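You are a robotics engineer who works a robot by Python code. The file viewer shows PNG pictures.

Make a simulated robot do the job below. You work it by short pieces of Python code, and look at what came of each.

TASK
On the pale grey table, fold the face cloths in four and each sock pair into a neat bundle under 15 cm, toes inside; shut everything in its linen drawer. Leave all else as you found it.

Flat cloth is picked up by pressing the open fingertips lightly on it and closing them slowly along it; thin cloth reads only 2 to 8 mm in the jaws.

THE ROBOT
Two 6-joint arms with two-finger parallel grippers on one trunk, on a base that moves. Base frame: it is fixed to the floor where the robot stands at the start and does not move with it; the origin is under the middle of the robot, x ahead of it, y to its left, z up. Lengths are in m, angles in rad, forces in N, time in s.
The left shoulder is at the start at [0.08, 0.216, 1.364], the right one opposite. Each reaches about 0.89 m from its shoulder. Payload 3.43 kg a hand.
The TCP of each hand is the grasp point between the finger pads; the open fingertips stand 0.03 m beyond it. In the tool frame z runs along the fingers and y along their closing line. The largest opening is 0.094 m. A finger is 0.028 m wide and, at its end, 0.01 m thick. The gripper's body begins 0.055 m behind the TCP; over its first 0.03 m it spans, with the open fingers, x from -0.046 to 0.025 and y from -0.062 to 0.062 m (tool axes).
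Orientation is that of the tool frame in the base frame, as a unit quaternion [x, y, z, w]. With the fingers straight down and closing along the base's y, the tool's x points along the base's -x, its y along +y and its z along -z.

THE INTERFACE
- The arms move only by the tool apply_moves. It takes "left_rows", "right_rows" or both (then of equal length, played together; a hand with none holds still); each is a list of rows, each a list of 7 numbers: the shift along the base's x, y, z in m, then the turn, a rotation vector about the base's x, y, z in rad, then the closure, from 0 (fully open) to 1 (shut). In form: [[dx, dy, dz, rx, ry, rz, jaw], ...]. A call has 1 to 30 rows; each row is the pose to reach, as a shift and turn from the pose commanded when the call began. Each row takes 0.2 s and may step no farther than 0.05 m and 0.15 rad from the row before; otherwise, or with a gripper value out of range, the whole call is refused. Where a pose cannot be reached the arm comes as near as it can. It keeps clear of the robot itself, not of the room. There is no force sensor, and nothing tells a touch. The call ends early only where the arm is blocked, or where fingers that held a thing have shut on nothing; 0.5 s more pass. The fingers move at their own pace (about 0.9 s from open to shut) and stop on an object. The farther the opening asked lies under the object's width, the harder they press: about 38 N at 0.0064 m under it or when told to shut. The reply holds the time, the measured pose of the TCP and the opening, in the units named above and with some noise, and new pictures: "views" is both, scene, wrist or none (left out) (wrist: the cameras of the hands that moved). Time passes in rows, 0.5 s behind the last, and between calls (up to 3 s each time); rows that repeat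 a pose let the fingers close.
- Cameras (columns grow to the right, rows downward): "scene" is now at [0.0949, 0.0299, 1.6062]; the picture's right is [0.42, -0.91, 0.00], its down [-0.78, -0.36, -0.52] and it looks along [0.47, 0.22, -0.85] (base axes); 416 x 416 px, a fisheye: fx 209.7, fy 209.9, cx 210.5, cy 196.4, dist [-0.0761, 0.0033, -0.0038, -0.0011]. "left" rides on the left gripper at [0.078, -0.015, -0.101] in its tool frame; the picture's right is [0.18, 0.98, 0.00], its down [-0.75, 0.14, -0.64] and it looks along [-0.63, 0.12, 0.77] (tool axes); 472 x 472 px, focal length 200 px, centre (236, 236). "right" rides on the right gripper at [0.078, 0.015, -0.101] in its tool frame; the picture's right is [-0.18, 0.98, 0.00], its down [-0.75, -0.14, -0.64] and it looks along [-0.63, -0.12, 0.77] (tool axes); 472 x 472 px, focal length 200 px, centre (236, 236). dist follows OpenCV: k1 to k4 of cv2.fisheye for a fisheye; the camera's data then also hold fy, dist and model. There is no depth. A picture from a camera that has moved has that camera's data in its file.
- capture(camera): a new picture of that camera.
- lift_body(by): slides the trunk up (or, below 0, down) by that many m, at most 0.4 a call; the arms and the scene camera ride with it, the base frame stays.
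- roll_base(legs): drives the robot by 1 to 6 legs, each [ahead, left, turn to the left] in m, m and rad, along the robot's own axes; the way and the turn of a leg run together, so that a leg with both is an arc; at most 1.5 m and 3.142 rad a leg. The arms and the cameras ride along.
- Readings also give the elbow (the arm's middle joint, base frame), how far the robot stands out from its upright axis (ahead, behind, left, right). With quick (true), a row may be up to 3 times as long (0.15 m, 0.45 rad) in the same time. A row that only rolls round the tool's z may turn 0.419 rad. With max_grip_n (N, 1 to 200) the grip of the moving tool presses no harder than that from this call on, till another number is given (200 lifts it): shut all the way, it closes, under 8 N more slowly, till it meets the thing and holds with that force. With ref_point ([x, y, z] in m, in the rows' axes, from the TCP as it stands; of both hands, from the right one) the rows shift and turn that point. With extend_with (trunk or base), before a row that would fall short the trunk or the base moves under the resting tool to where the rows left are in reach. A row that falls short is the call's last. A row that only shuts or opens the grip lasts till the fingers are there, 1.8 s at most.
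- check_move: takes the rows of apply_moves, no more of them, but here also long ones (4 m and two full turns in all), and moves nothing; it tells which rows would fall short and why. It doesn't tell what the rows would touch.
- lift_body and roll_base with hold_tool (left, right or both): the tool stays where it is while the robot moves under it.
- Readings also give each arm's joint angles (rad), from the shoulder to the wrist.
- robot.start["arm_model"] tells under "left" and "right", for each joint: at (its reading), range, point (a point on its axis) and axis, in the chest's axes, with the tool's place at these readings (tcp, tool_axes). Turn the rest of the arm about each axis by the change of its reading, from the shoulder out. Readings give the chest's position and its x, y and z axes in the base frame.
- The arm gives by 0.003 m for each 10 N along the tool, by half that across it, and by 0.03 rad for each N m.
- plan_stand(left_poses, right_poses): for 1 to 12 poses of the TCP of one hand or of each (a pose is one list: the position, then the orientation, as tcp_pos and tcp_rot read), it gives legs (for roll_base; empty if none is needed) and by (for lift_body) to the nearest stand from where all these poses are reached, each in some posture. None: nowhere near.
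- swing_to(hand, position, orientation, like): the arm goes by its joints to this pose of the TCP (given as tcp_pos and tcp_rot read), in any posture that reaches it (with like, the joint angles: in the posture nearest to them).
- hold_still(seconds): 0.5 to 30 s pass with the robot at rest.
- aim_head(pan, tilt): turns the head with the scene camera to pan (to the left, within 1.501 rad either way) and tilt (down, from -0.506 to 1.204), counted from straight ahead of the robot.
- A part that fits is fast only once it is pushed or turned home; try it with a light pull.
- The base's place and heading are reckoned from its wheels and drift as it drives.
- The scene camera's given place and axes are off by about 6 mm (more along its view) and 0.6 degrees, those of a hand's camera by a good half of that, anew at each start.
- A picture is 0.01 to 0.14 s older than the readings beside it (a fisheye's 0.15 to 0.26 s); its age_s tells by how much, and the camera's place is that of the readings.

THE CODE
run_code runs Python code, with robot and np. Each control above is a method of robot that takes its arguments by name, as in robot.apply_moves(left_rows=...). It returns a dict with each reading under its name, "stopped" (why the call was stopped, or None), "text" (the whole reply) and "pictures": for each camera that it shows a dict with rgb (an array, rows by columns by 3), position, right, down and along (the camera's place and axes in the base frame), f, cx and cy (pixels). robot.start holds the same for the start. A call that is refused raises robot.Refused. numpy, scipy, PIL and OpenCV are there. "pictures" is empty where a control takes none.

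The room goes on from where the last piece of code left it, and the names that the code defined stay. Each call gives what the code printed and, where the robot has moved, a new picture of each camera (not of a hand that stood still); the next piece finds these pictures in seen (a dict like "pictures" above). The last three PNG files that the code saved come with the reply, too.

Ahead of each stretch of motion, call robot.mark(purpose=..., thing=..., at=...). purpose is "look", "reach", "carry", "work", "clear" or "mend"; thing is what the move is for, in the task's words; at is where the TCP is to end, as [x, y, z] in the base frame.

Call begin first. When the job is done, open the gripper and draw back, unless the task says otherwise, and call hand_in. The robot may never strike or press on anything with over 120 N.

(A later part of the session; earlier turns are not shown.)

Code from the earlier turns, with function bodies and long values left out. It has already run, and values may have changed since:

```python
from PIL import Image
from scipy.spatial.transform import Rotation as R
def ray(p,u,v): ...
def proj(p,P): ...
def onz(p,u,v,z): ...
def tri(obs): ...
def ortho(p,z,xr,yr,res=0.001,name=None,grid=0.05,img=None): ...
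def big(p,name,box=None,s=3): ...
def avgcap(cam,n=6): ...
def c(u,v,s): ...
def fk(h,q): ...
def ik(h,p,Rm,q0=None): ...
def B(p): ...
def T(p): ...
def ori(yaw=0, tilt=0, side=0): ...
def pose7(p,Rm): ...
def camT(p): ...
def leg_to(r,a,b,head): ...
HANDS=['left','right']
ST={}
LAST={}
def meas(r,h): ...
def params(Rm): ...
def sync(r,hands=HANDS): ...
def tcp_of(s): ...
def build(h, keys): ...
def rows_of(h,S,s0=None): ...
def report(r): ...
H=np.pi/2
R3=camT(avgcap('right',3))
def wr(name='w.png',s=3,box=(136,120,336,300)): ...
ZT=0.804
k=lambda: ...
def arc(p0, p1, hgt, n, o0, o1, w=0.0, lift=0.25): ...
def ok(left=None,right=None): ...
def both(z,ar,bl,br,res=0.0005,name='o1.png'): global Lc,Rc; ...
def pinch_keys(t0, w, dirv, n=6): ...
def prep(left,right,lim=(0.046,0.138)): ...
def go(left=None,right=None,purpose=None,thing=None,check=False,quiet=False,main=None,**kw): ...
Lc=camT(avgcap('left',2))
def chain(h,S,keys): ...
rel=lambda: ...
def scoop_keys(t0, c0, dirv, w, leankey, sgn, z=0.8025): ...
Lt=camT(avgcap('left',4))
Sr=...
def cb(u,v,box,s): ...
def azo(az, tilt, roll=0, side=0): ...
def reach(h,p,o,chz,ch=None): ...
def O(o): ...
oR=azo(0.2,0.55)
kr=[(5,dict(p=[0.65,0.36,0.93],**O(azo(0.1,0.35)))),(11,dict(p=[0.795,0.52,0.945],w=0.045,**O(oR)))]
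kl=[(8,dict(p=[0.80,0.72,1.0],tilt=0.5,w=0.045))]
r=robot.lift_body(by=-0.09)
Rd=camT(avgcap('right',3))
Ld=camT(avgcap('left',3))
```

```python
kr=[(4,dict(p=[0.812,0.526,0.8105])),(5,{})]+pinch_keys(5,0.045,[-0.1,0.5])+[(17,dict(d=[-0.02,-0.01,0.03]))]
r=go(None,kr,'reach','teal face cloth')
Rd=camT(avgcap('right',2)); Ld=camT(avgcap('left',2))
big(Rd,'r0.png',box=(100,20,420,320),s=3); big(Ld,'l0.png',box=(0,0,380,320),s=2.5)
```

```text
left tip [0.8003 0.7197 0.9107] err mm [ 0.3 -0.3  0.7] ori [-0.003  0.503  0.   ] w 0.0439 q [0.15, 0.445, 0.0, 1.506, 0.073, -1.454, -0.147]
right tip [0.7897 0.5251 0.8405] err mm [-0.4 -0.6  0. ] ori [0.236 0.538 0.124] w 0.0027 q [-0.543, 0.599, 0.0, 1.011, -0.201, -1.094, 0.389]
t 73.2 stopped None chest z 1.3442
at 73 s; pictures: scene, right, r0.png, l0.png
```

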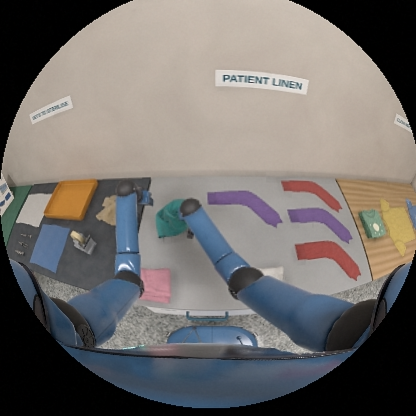

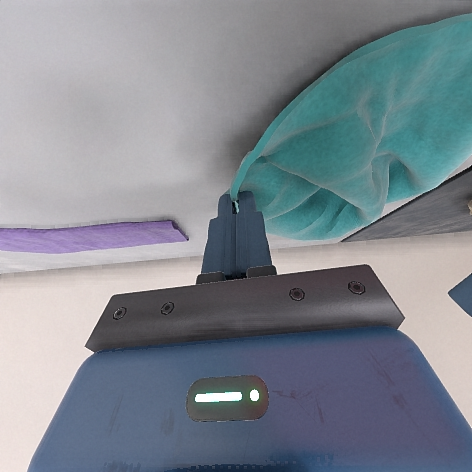

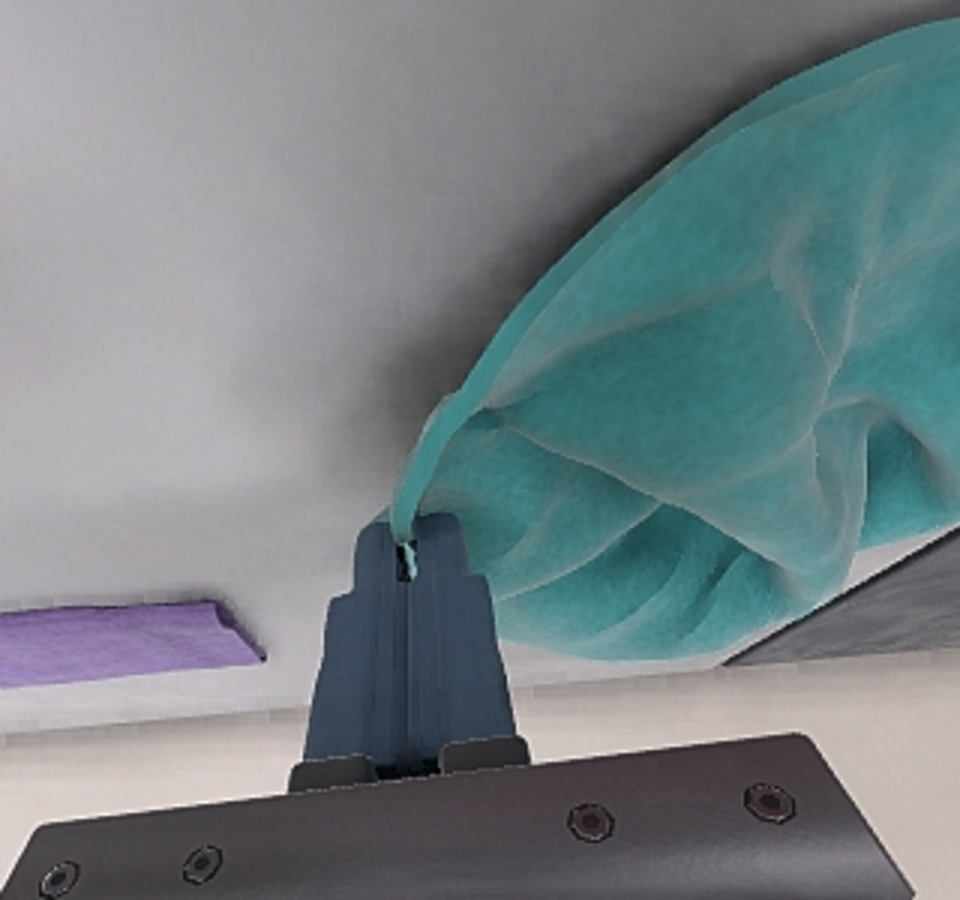

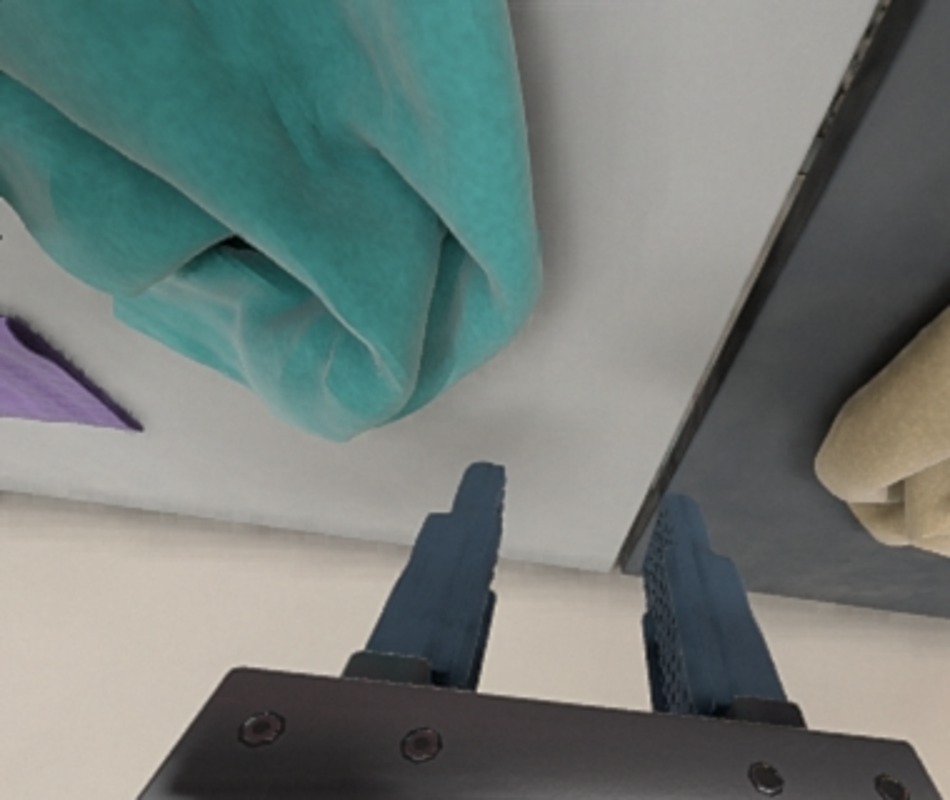

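```python
kr=[(4,dict(p=[0.745,0.475,0.865])),(9,dict(p=[0.69,0.41,0.865],**O(azo(0.4,0.45))))]
kl=[(4,dict(p=[0.81,0.68,0.91])),(11,dict(p=[0.83,0.56,0.895],tilt=0.35,w=0.042))]
r=go(kl,kr,'work','spread the teal face cloth',main='right')
Rd=camT(avgcap('right',2)); Ld=camT(avgcap('left',2))
big(Rd,'r0.png',box=(100,20,472,320),s=2.5); big(Ld,'l0.png',box=(0,0,420,320),s=2.5)
ortho(Ld,0.815,(0.65,0.95),(0.35,0.75),res=0.0005,name='o1.png');
```

```text
left tip [0.8294 0.5595 0.8959] err mm [-0.6 -0.5  0.9] ori [0.001 0.352 0.   ] w 0.041 q [-0.155, 0.63, 0.0, 1.192, -0.052, -1.473, 0.147]
right tip [0.6894 0.4094 0.8651] err mm [-0.6 -0.6  0.1] ori [0.44  0.41  0.186] w 0.0027 q [-0.372, 0.232, 0.0, 1.698, 0.012, -1.48, -0.024]
t 76.1 stopped None chest z 1.3442
at 76 s; pictures: scene, right, left, r0.png, l0.png, o1.png
```

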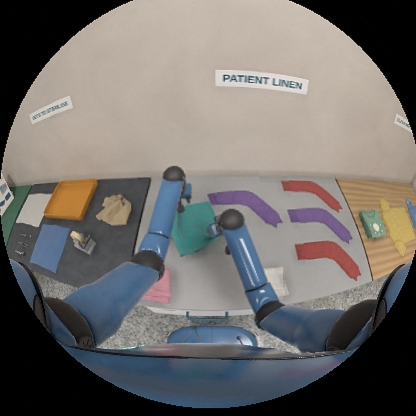

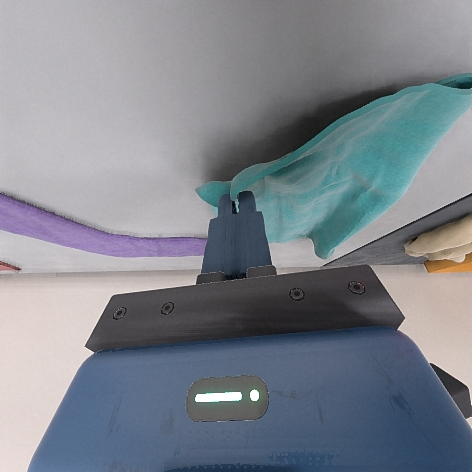

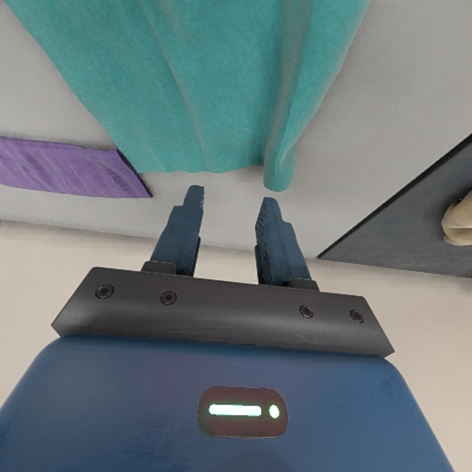

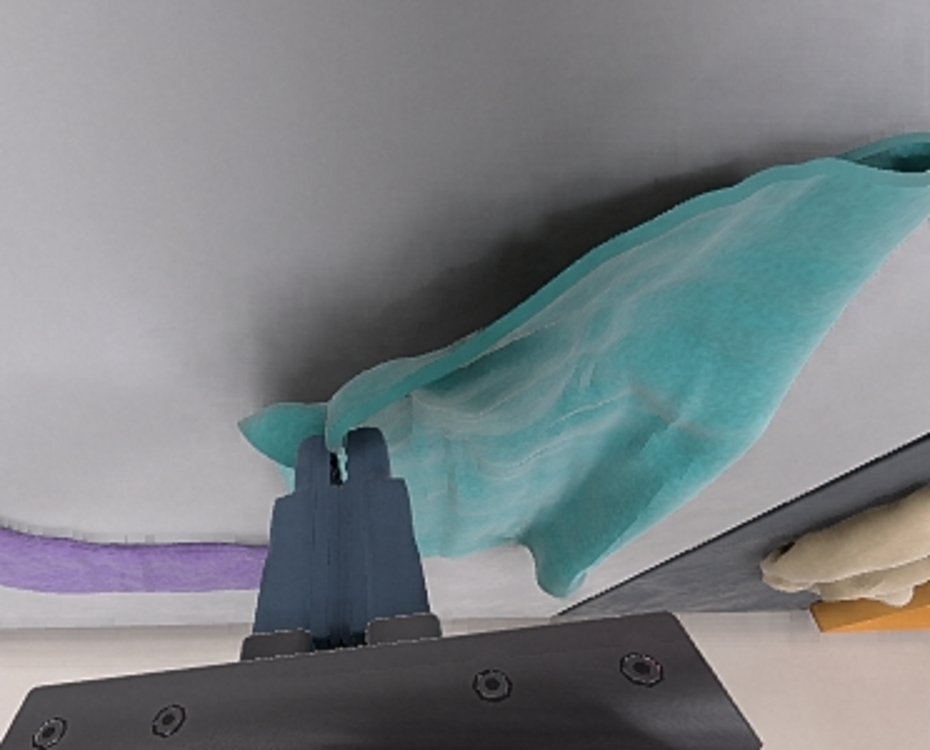

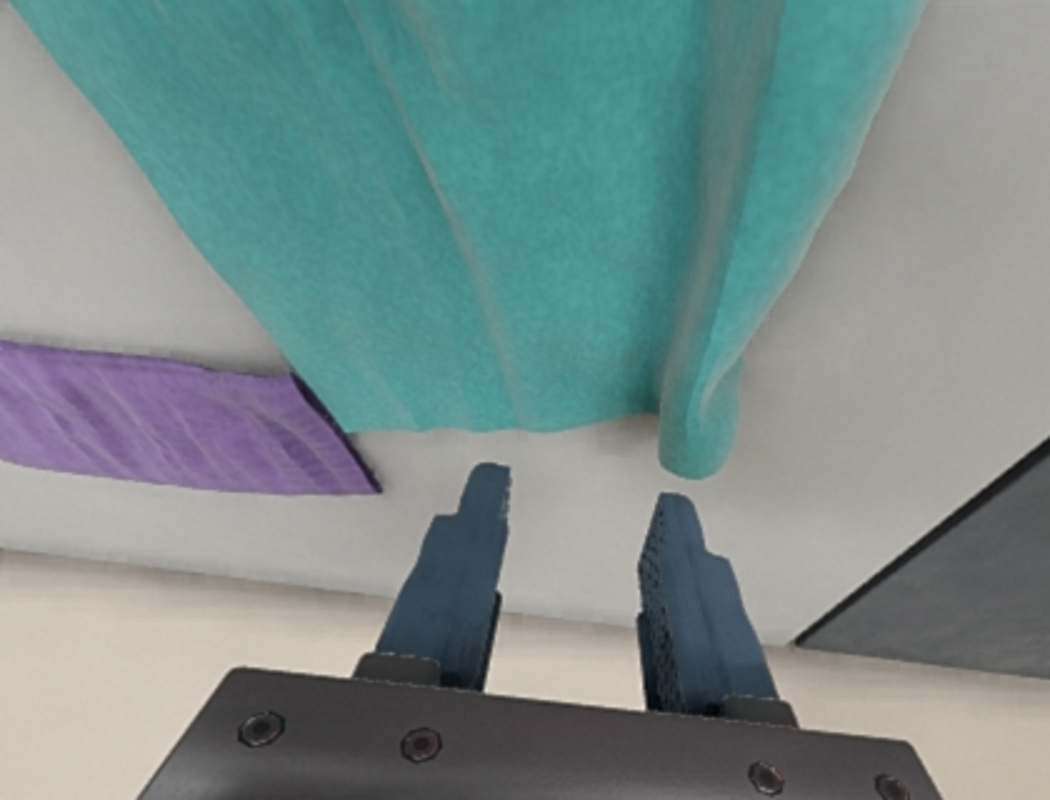

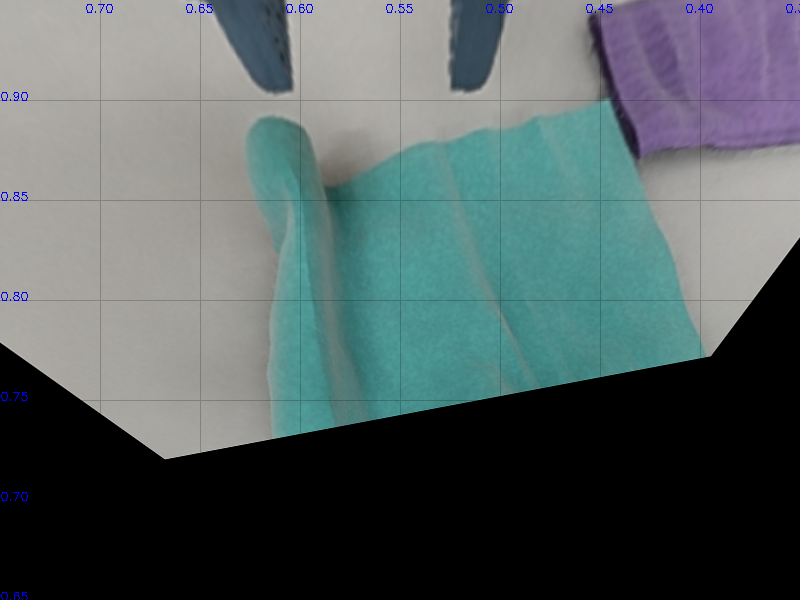

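```python
kr=[(8,dict(p=[0.60,0.36,0.86]))]
kl=[(8,dict(p=[0.82,0.46,0.885],**O(azo(-0.2,0.35))))]
r=go(kl,kr,'work','spread the teal face cloth',main='right')
Rd=camT(avgcap('right',2)); Ld=camT(avgcap('left',2)); S3=camT(avgcap('scene',3))
big(Ld,'l0.png',box=(0,0,420,320),s=2.5)
Image.fromarray(np.hstack([ortho(Ld,0.812,(0.55,0.95),(0.3,0.7),res=0.0006),ortho(S3,0.812,(0.55,0.95),(0.3,0.7),res=0.0006)])).save('o1.png')
```

```text
left tip [0.8197 0.4589 0.8863] err mm [-0.3 -1.1  1.3] ori [-0.214  0.342 -0.067] w 0.041 q [-0.304, 0.668, 0.0, 1.096, -0.038, -1.417, 0.098]
right tip [0.5996 0.3587 0.8604] err mm [-0.4 -1.3  0.4] ori [0.44  0.411 0.187] w 0.0027 q [-0.328, -0.044, 0.0, 2.021, 0.03, -1.527, -0.063]
t 78.2 stopped None chest z 1.3442
at 78 s; pictures: scene, right, left, l0.png, o1.png
```

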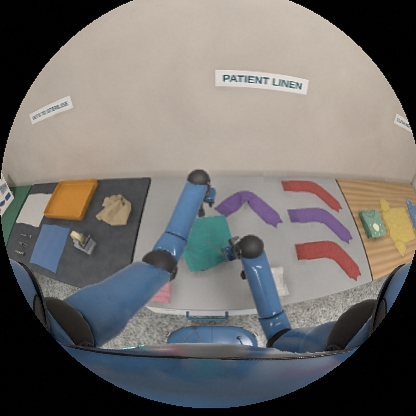

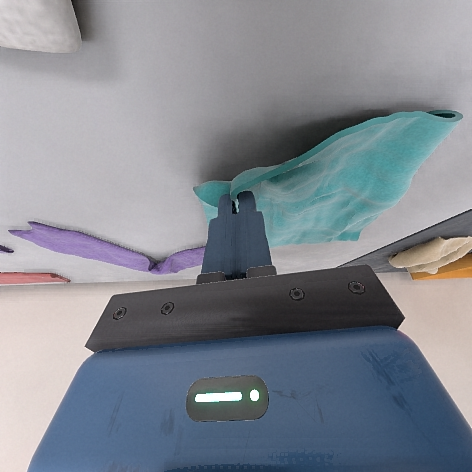

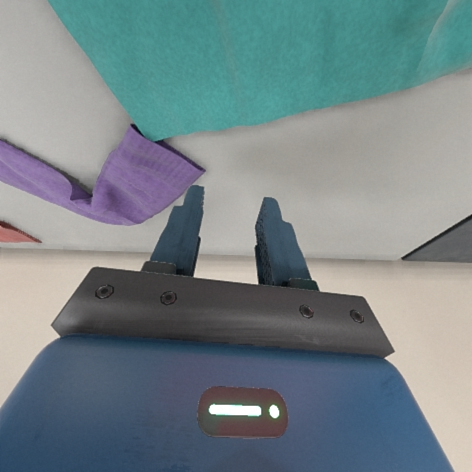

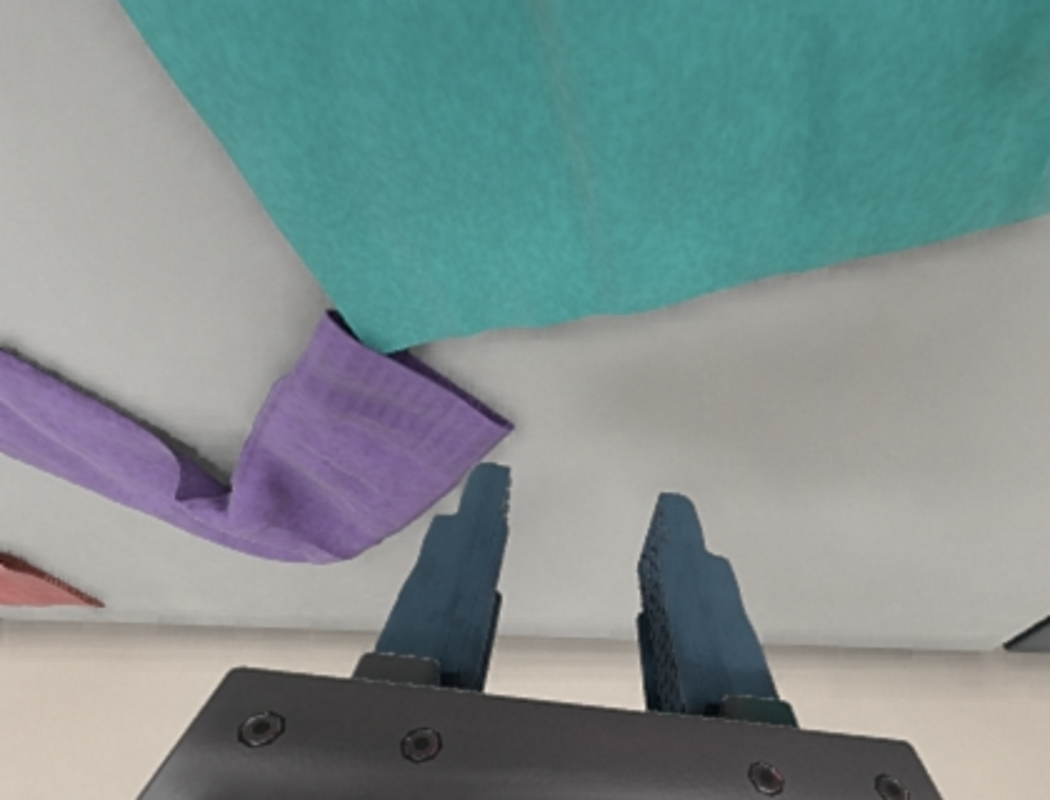

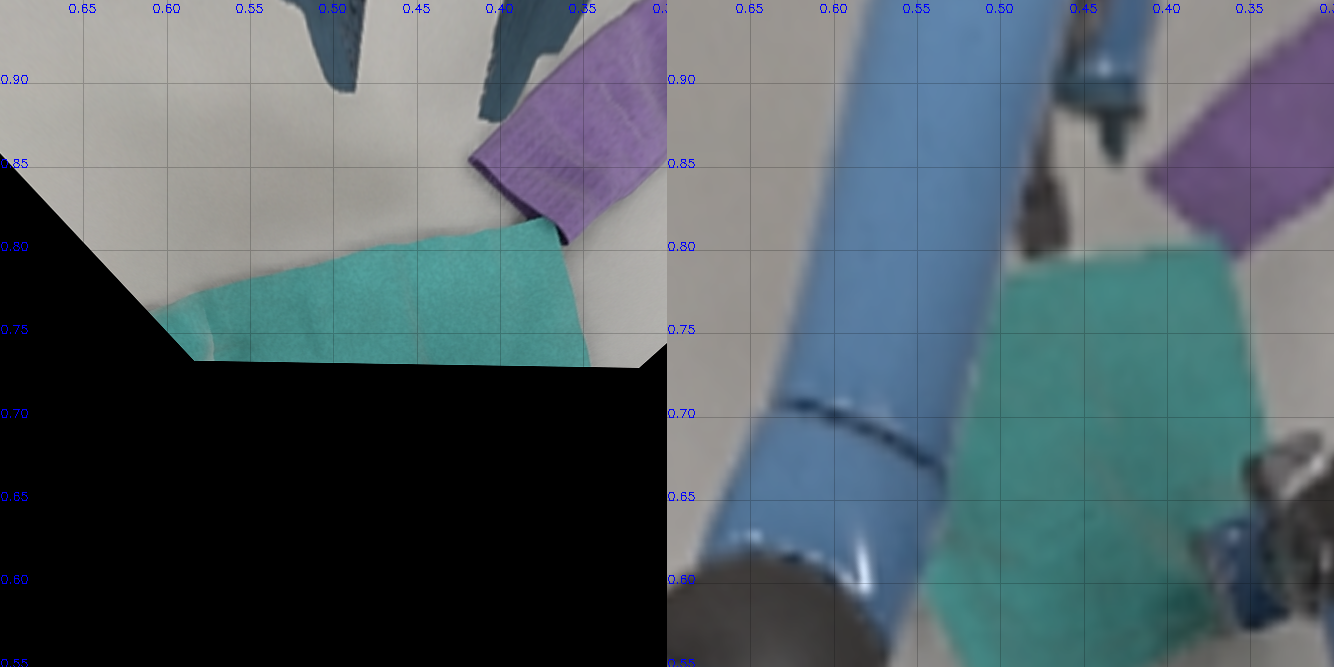

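```python
Ld=camT(avgcap('left',6))
big(Ld,'l0.png',box=(110,100,220,190),s=10)
big(Rd,'r0.png',box=(170,80,472,290),s=4)
ortho(S3,0.812,(0.35,1.05),(-0.05,0.75),res=0.0008,name='o1.png');
```

```text
at 78 s; pictures: l0.png, r0.png, o1.png
```

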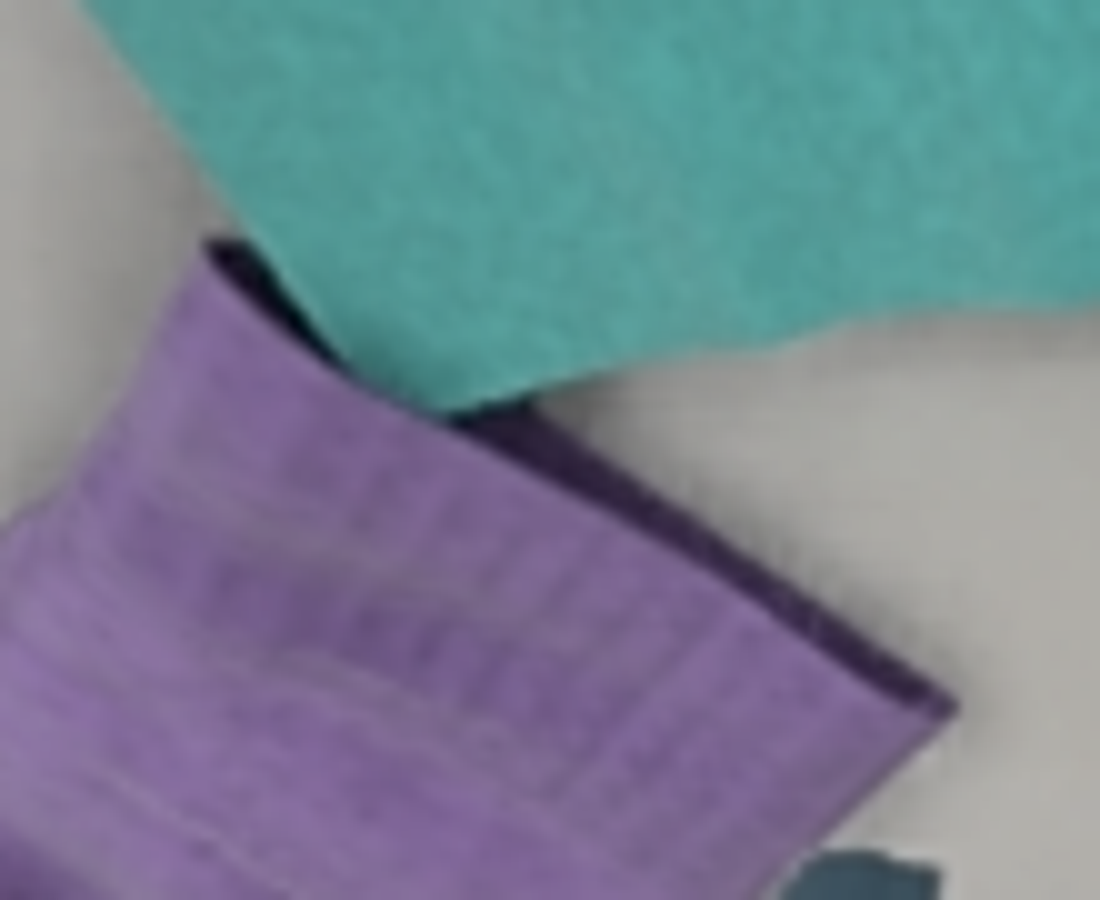

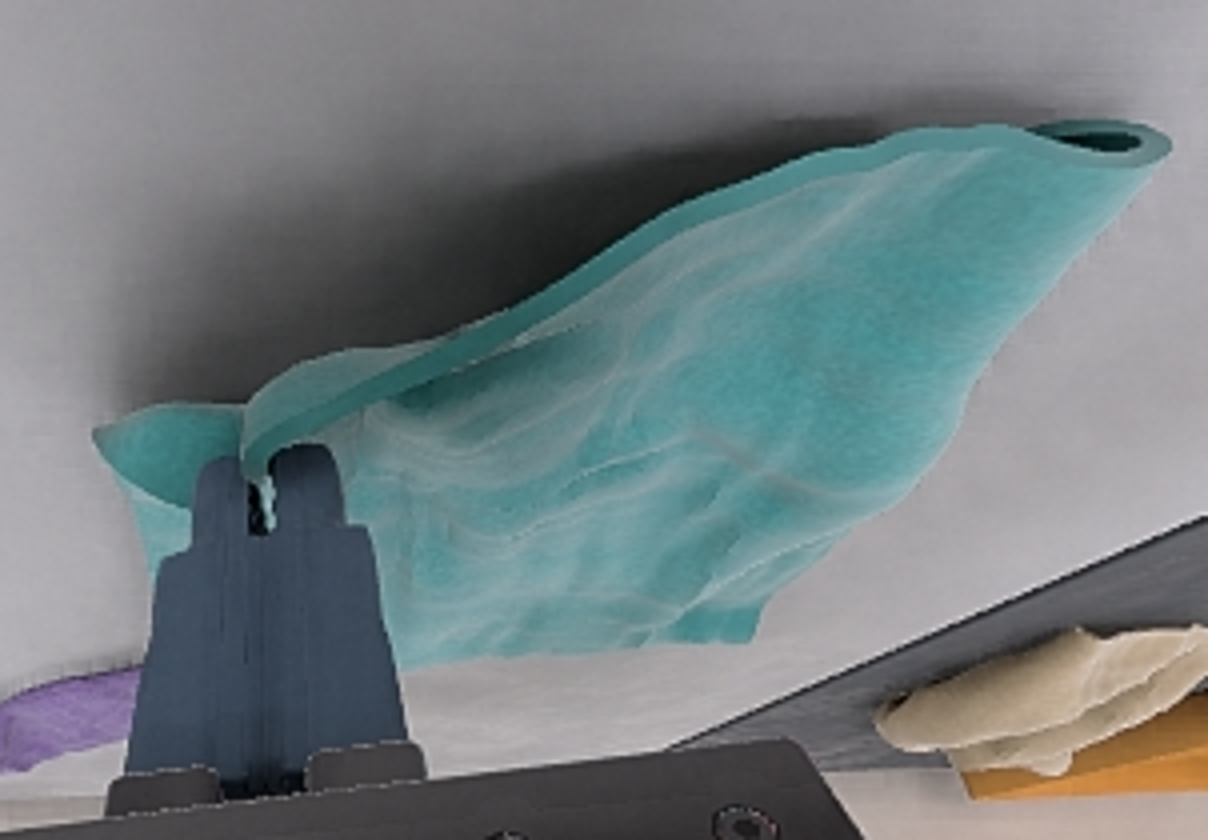

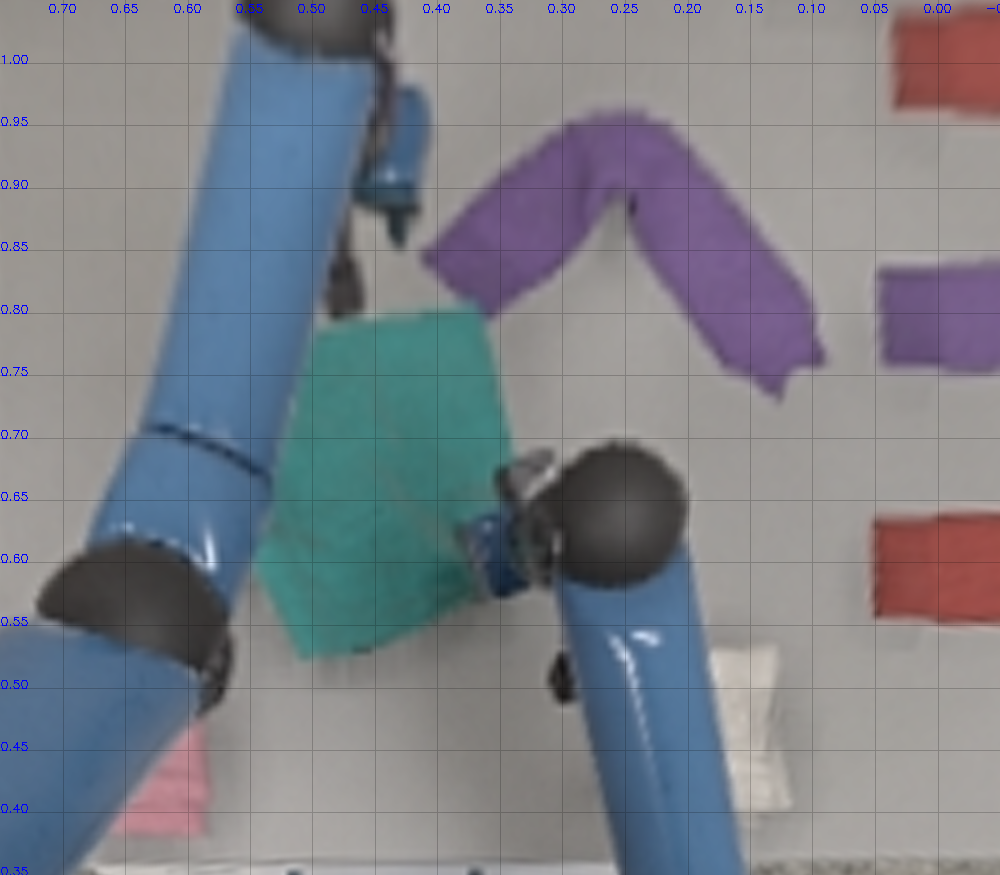

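```python
oL=azo(-0.4,0.66)
kl=[(4,dict(p=[0.855,0.385,0.85],w=0.02,**O(azo(-0.35,0.58)))),(7,dict(p=[0.864,0.372,0.8125],**O(oL))),(8,{})]
kr=[(8,{}),(14,dict(d=[-0.05,0.005,0.0]))]
r=go(kl,kr,'mend','free the teal face cloth from the sock',main='right')
Ld=camT(avgcap('left',2)); S3=camT(avgcap('scene',3))
big(Ld,'l0.png',box=(60,0,420,320),s=2.5)
ortho(S3,0.812,(0.35,1.05),(-0.05,0.75),res=0.0008,name='o1.png');
```

```text
left tip [0.8628 0.3709 0.8138] err mm [-1.2 -1.1  1.3] ori [-0.488  0.606 -0.294] w 0.0185 q [-0.387, 0.757, 0.0, 0.585, 0.012, -0.679, -0.017]
right tip [0.5492 0.3633 0.8606] err mm [-0.8 -1.7  0.6] ori [0.438 0.412 0.186] w 0.0027 q [-0.403, -0.168, 0.0, 2.145, -0.003, -1.527, 0.007]
t 81.5 stopped None chest z 1.3442
at 82 s; pictures: scene, right, left, l0.png, o1.png
```

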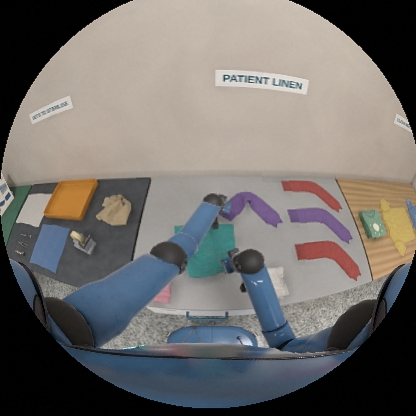

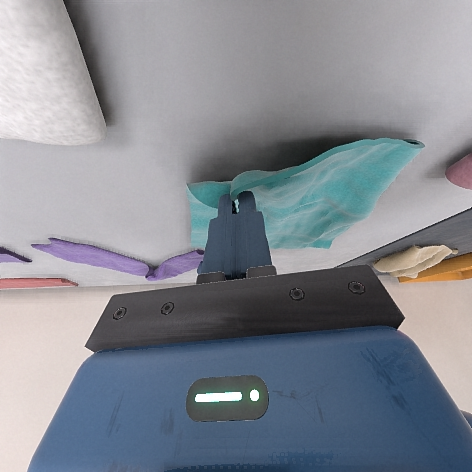

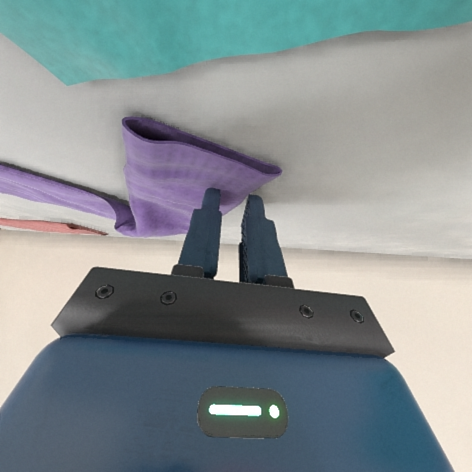

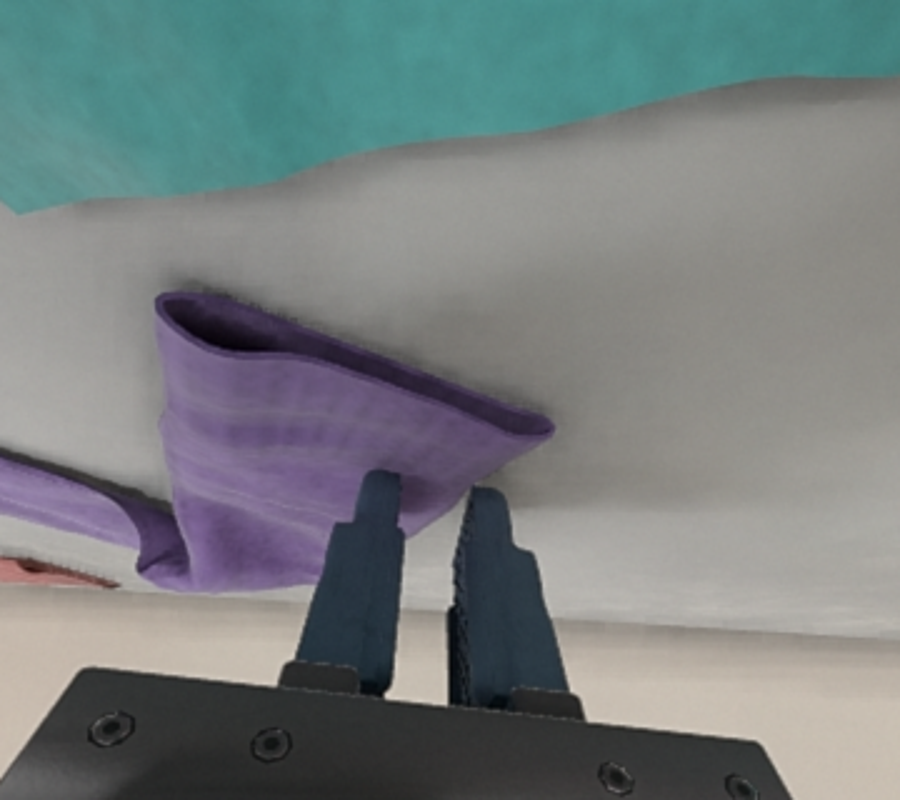

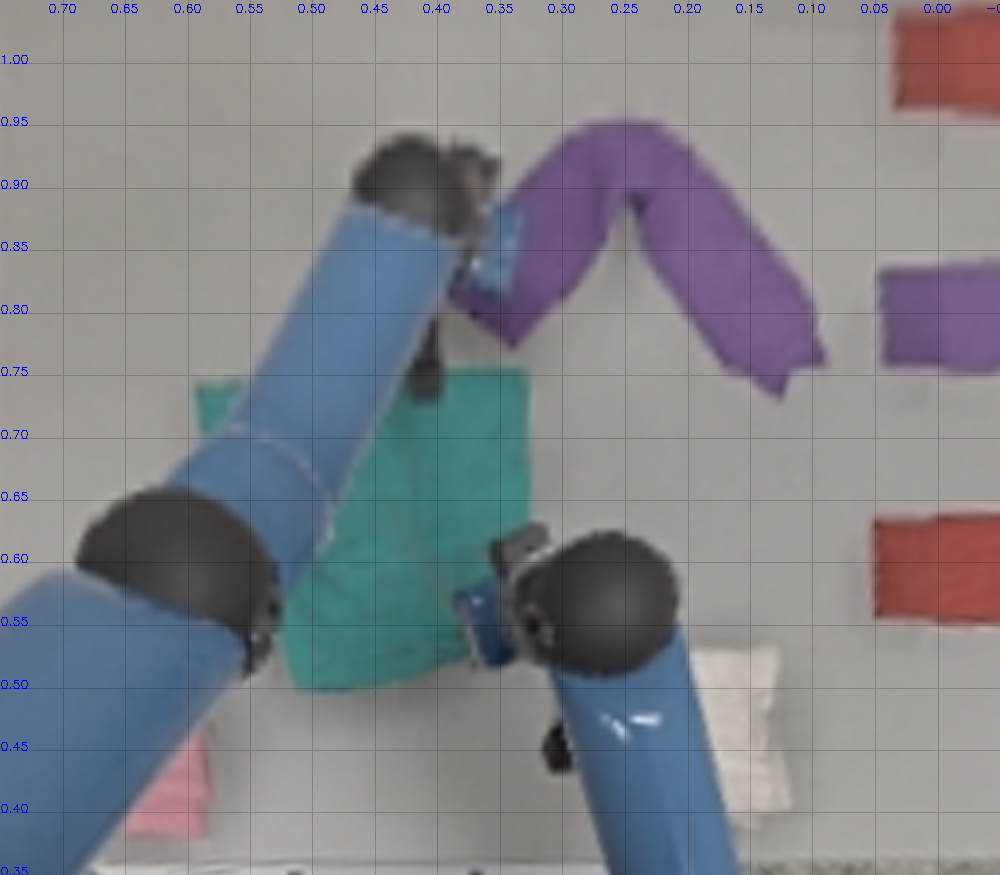

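```python
kr=[(4,dict(p=[0.505,0.35,0.828],**O(azo(0.45,0.35)))),(6,dict(w=0.035,d=[-0.003,-0.008,0.004])),(8,dict(d=[0.0,-0.012,0.04],yaw=0.6,tilt=0.25,side=0.12)),(16,dict(p=[0.70,0.35,0.865],yaw=H,tilt=0,side=0,w=0.04))]
kl=[(3,dict(p=[0.84,0.40,0.865])),(9,dict(p=[0.76,0.52,0.89],yaw=-1.0,tilt=0.25,side=-0.1,w=0.04)),(16,dict(p=[0.70,0.58,0.865],yaw=-H,tilt=0,side=0))]
r=go(kl,kr,'reach','teal face cloth',main='right')
both(0.811,(0.42,0.82),(0.42,0.7),(0.22,0.5))
S3=camT(avgcap('scene',3)); ortho(S3,0.812,(0.35,0.9),(0.1,0.75),res=0.0008,name='o2.png');
```

```text
left tip [0.6997 0.5787 0.8658] err mm [-0.3 -1.3  0.8] ori [-1.571 -0.002 -0.003] w 0.0396 q [-0.129, 0.469, 0.0, 1.417, 0.003, -1.89, -1.443]
right tip [0.6994 0.3487 0.8655] err mm [-0.6 -1.3  0.5] ori [ 1.566e+00 -3.000e-03 -1.000e-03] w 0.041 q [-0.26, 0.504, 0.0, 1.358, 0.002, -1.866, -1.302]
t 85.8 stopped None chest z 1.3442
at 86 s; pictures: scene, right, left, o1.png, o2.png
```

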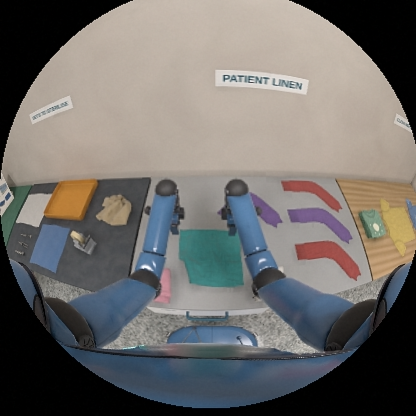

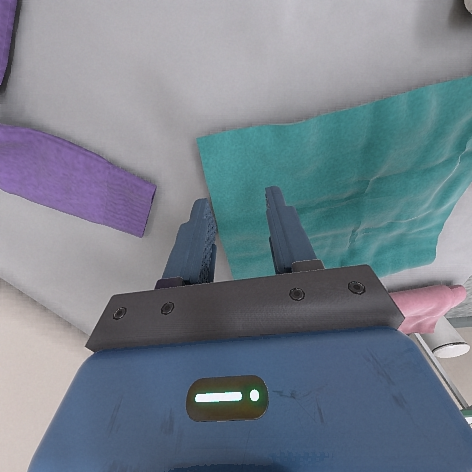

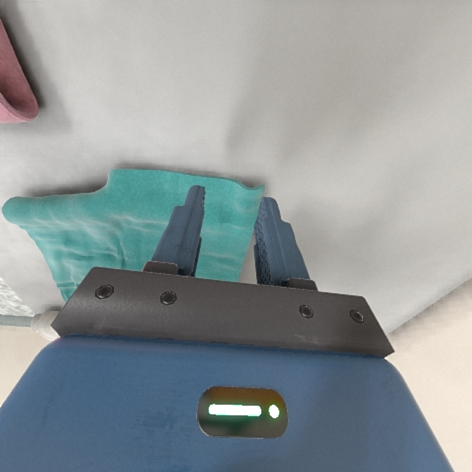

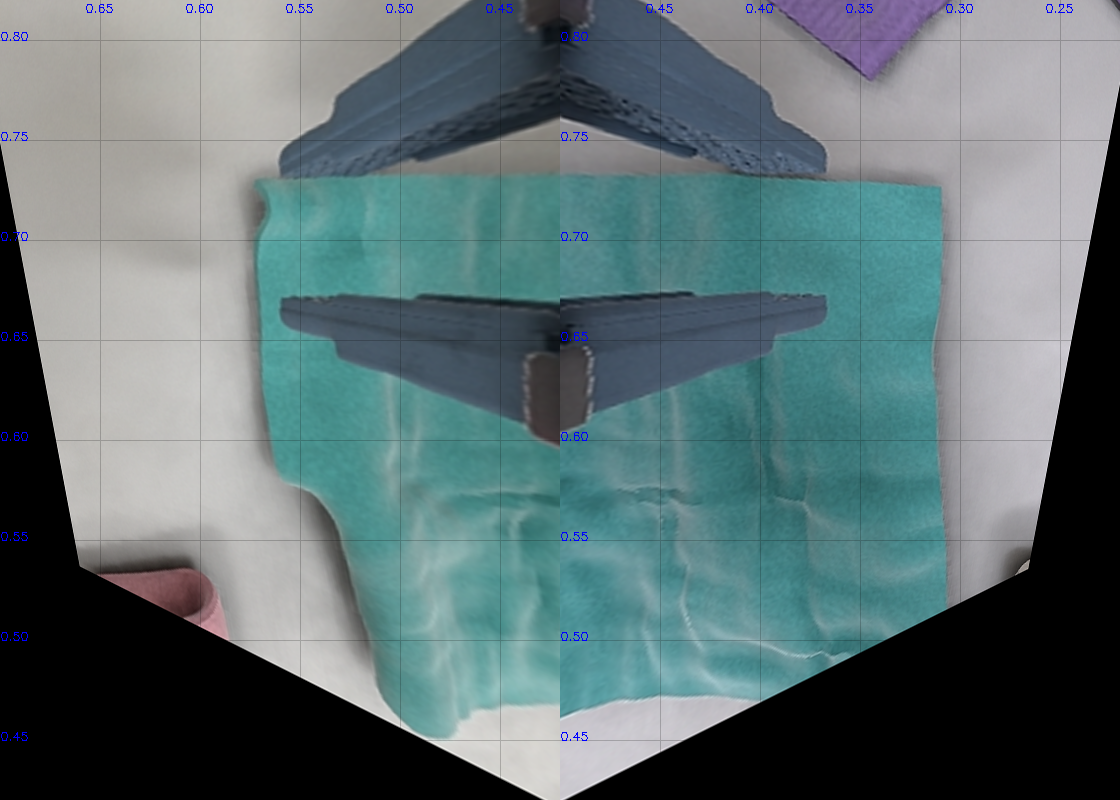

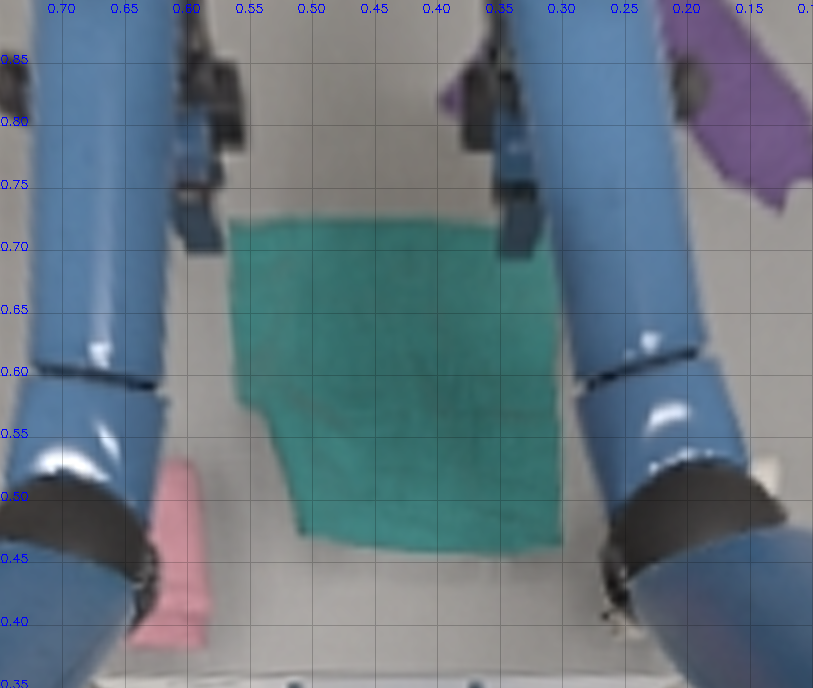

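```python
kl=[(3,dict(p=[0.714,0.552,0.83])),(6,dict(z=0.802)),(7,{})]+pinch_keys(7,0.04,[-1,0])+[(19,dict(p=[0.68,0.552,0.85],tilt=0.1)),(25,dict(p=[0.60,0.552,0.935],tilt=0.5))]
kr=[(3,dict(p=[0.712,0.329,0.83])),(6,dict(z=0.802)),(7,{})]+pinch_keys(7,0.04,[-1,0])+[(19,dict(p=[0.68,0.329,0.85],tilt=0.1)),(25,dict(p=[0.60,0.329,0.935],tilt=0.5))]
r=go(kl,kr,'work','spread the teal face cloth')
assert r['left_width']>0.002 and r['right_width']>0.002
r=robot.lift_body(by=0.13); LAST['r']=r
for h in HANDS: ST[h][2]+=0.13
report(r); wr(s=1.5,box=(0,0,472,360))
S3=camT(avgcap('scene',3)); big(S3,'s1.png',box=(140,190,290,320),s=7)
```

```text
left tip [0.5997 0.5506 0.936 ] err mm [-0.3 -1.4  1. ] ori [-1.576  0.501 -0.007] w 0.0044 q [-0.307, -0.019, 0.0, 2.234, -0.141, -1.731, -1.328]
right tip [0.5987 0.3279 0.9357] err mm [-1.3 -1.1  0.7] ori [1.569 0.495 0.003] w 0.0043 q [-0.374, -0.002, 0.0, 2.215, -0.176, -1.745, -1.264]
t 91.9 stopped None chest z 1.3442
left tip [0.5995 0.5511 1.0654] err mm [-0.5 -0.9  0.4] ori [-1.577  0.501 -0.007] w 0.0044 q [-0.305, -0.019, 0.0, 2.234, -0.14, -1.731, -1.33]
right tip [0.5987 0.3282 1.0647] err mm [-1.3 -0.8 -0.3] ori [1.569 0.495 0.003] w 0.0043 q [-0.374, 0.0, 0.0, 2.213, -0.176, -1.744, -1.262]
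t 94.1 stopped None chest z 1.4734
at 97 s; pictures: scene, right, left, w.png, s1.png
```

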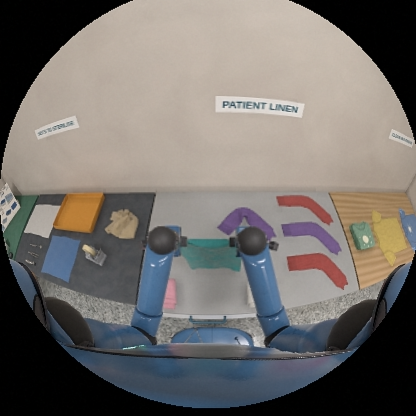

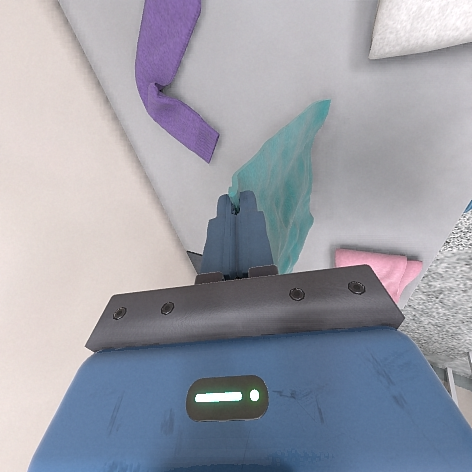

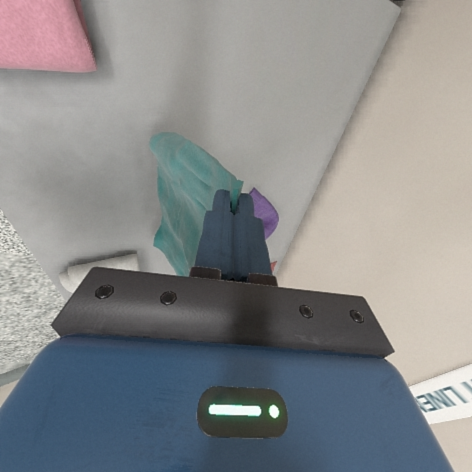

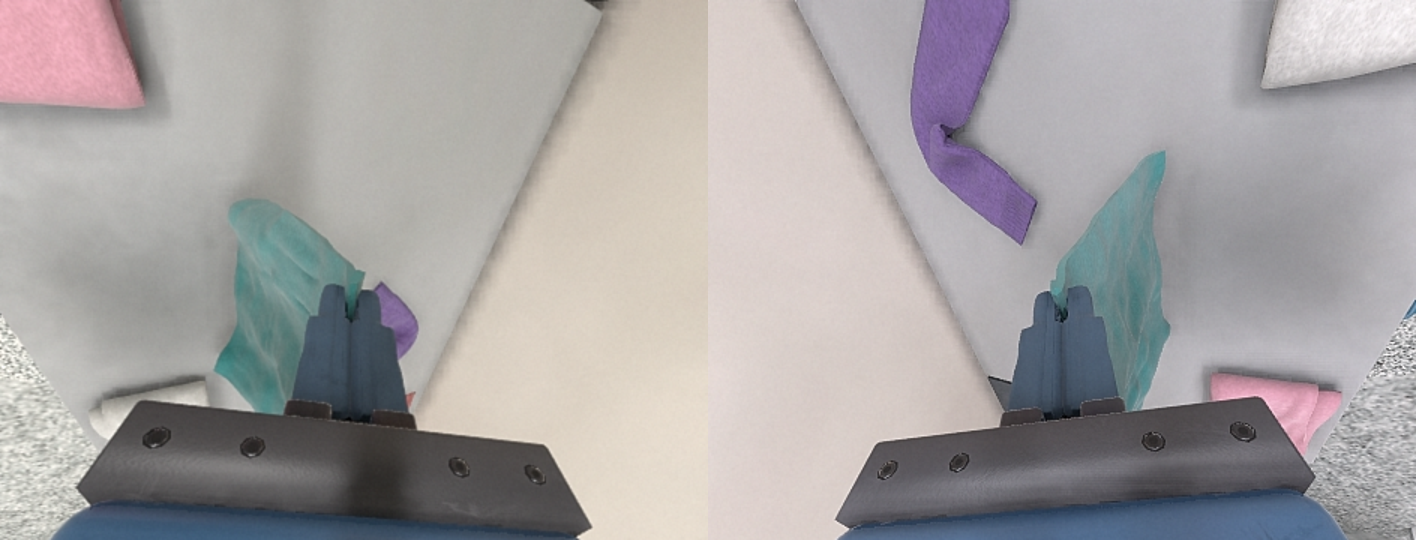

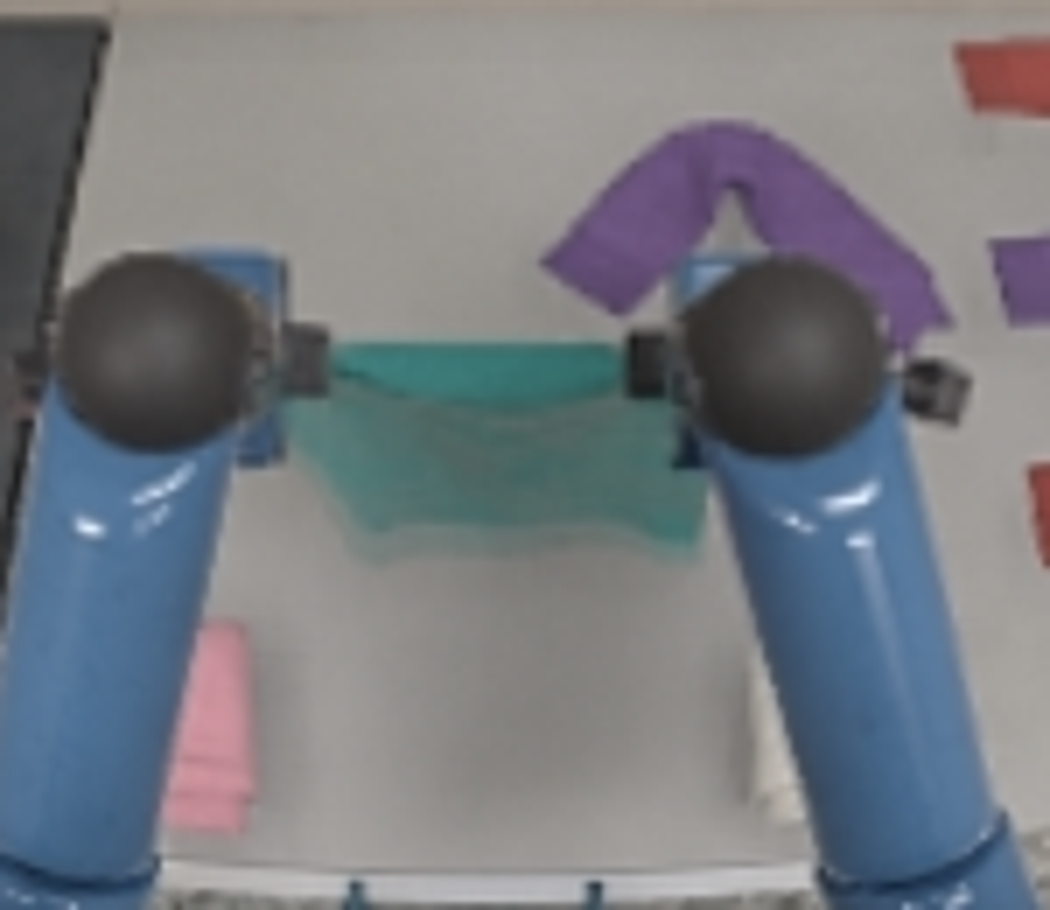

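```python
Ld=camT(avgcap('left',1)); Rd=camT(avgcap('right',1)); S3=camT(avgcap('scene',1))
big(Ld,'l0.png',box=(120,110,280,290),s=5.5); big(Rd,'r0.png',box=(210,80,370,290),s=5); big(S3,'s1.png',box=(165,225,260,285),s=11)
```

```text
at 100 s; pictures: l0.png, r0.png, s1.png
```

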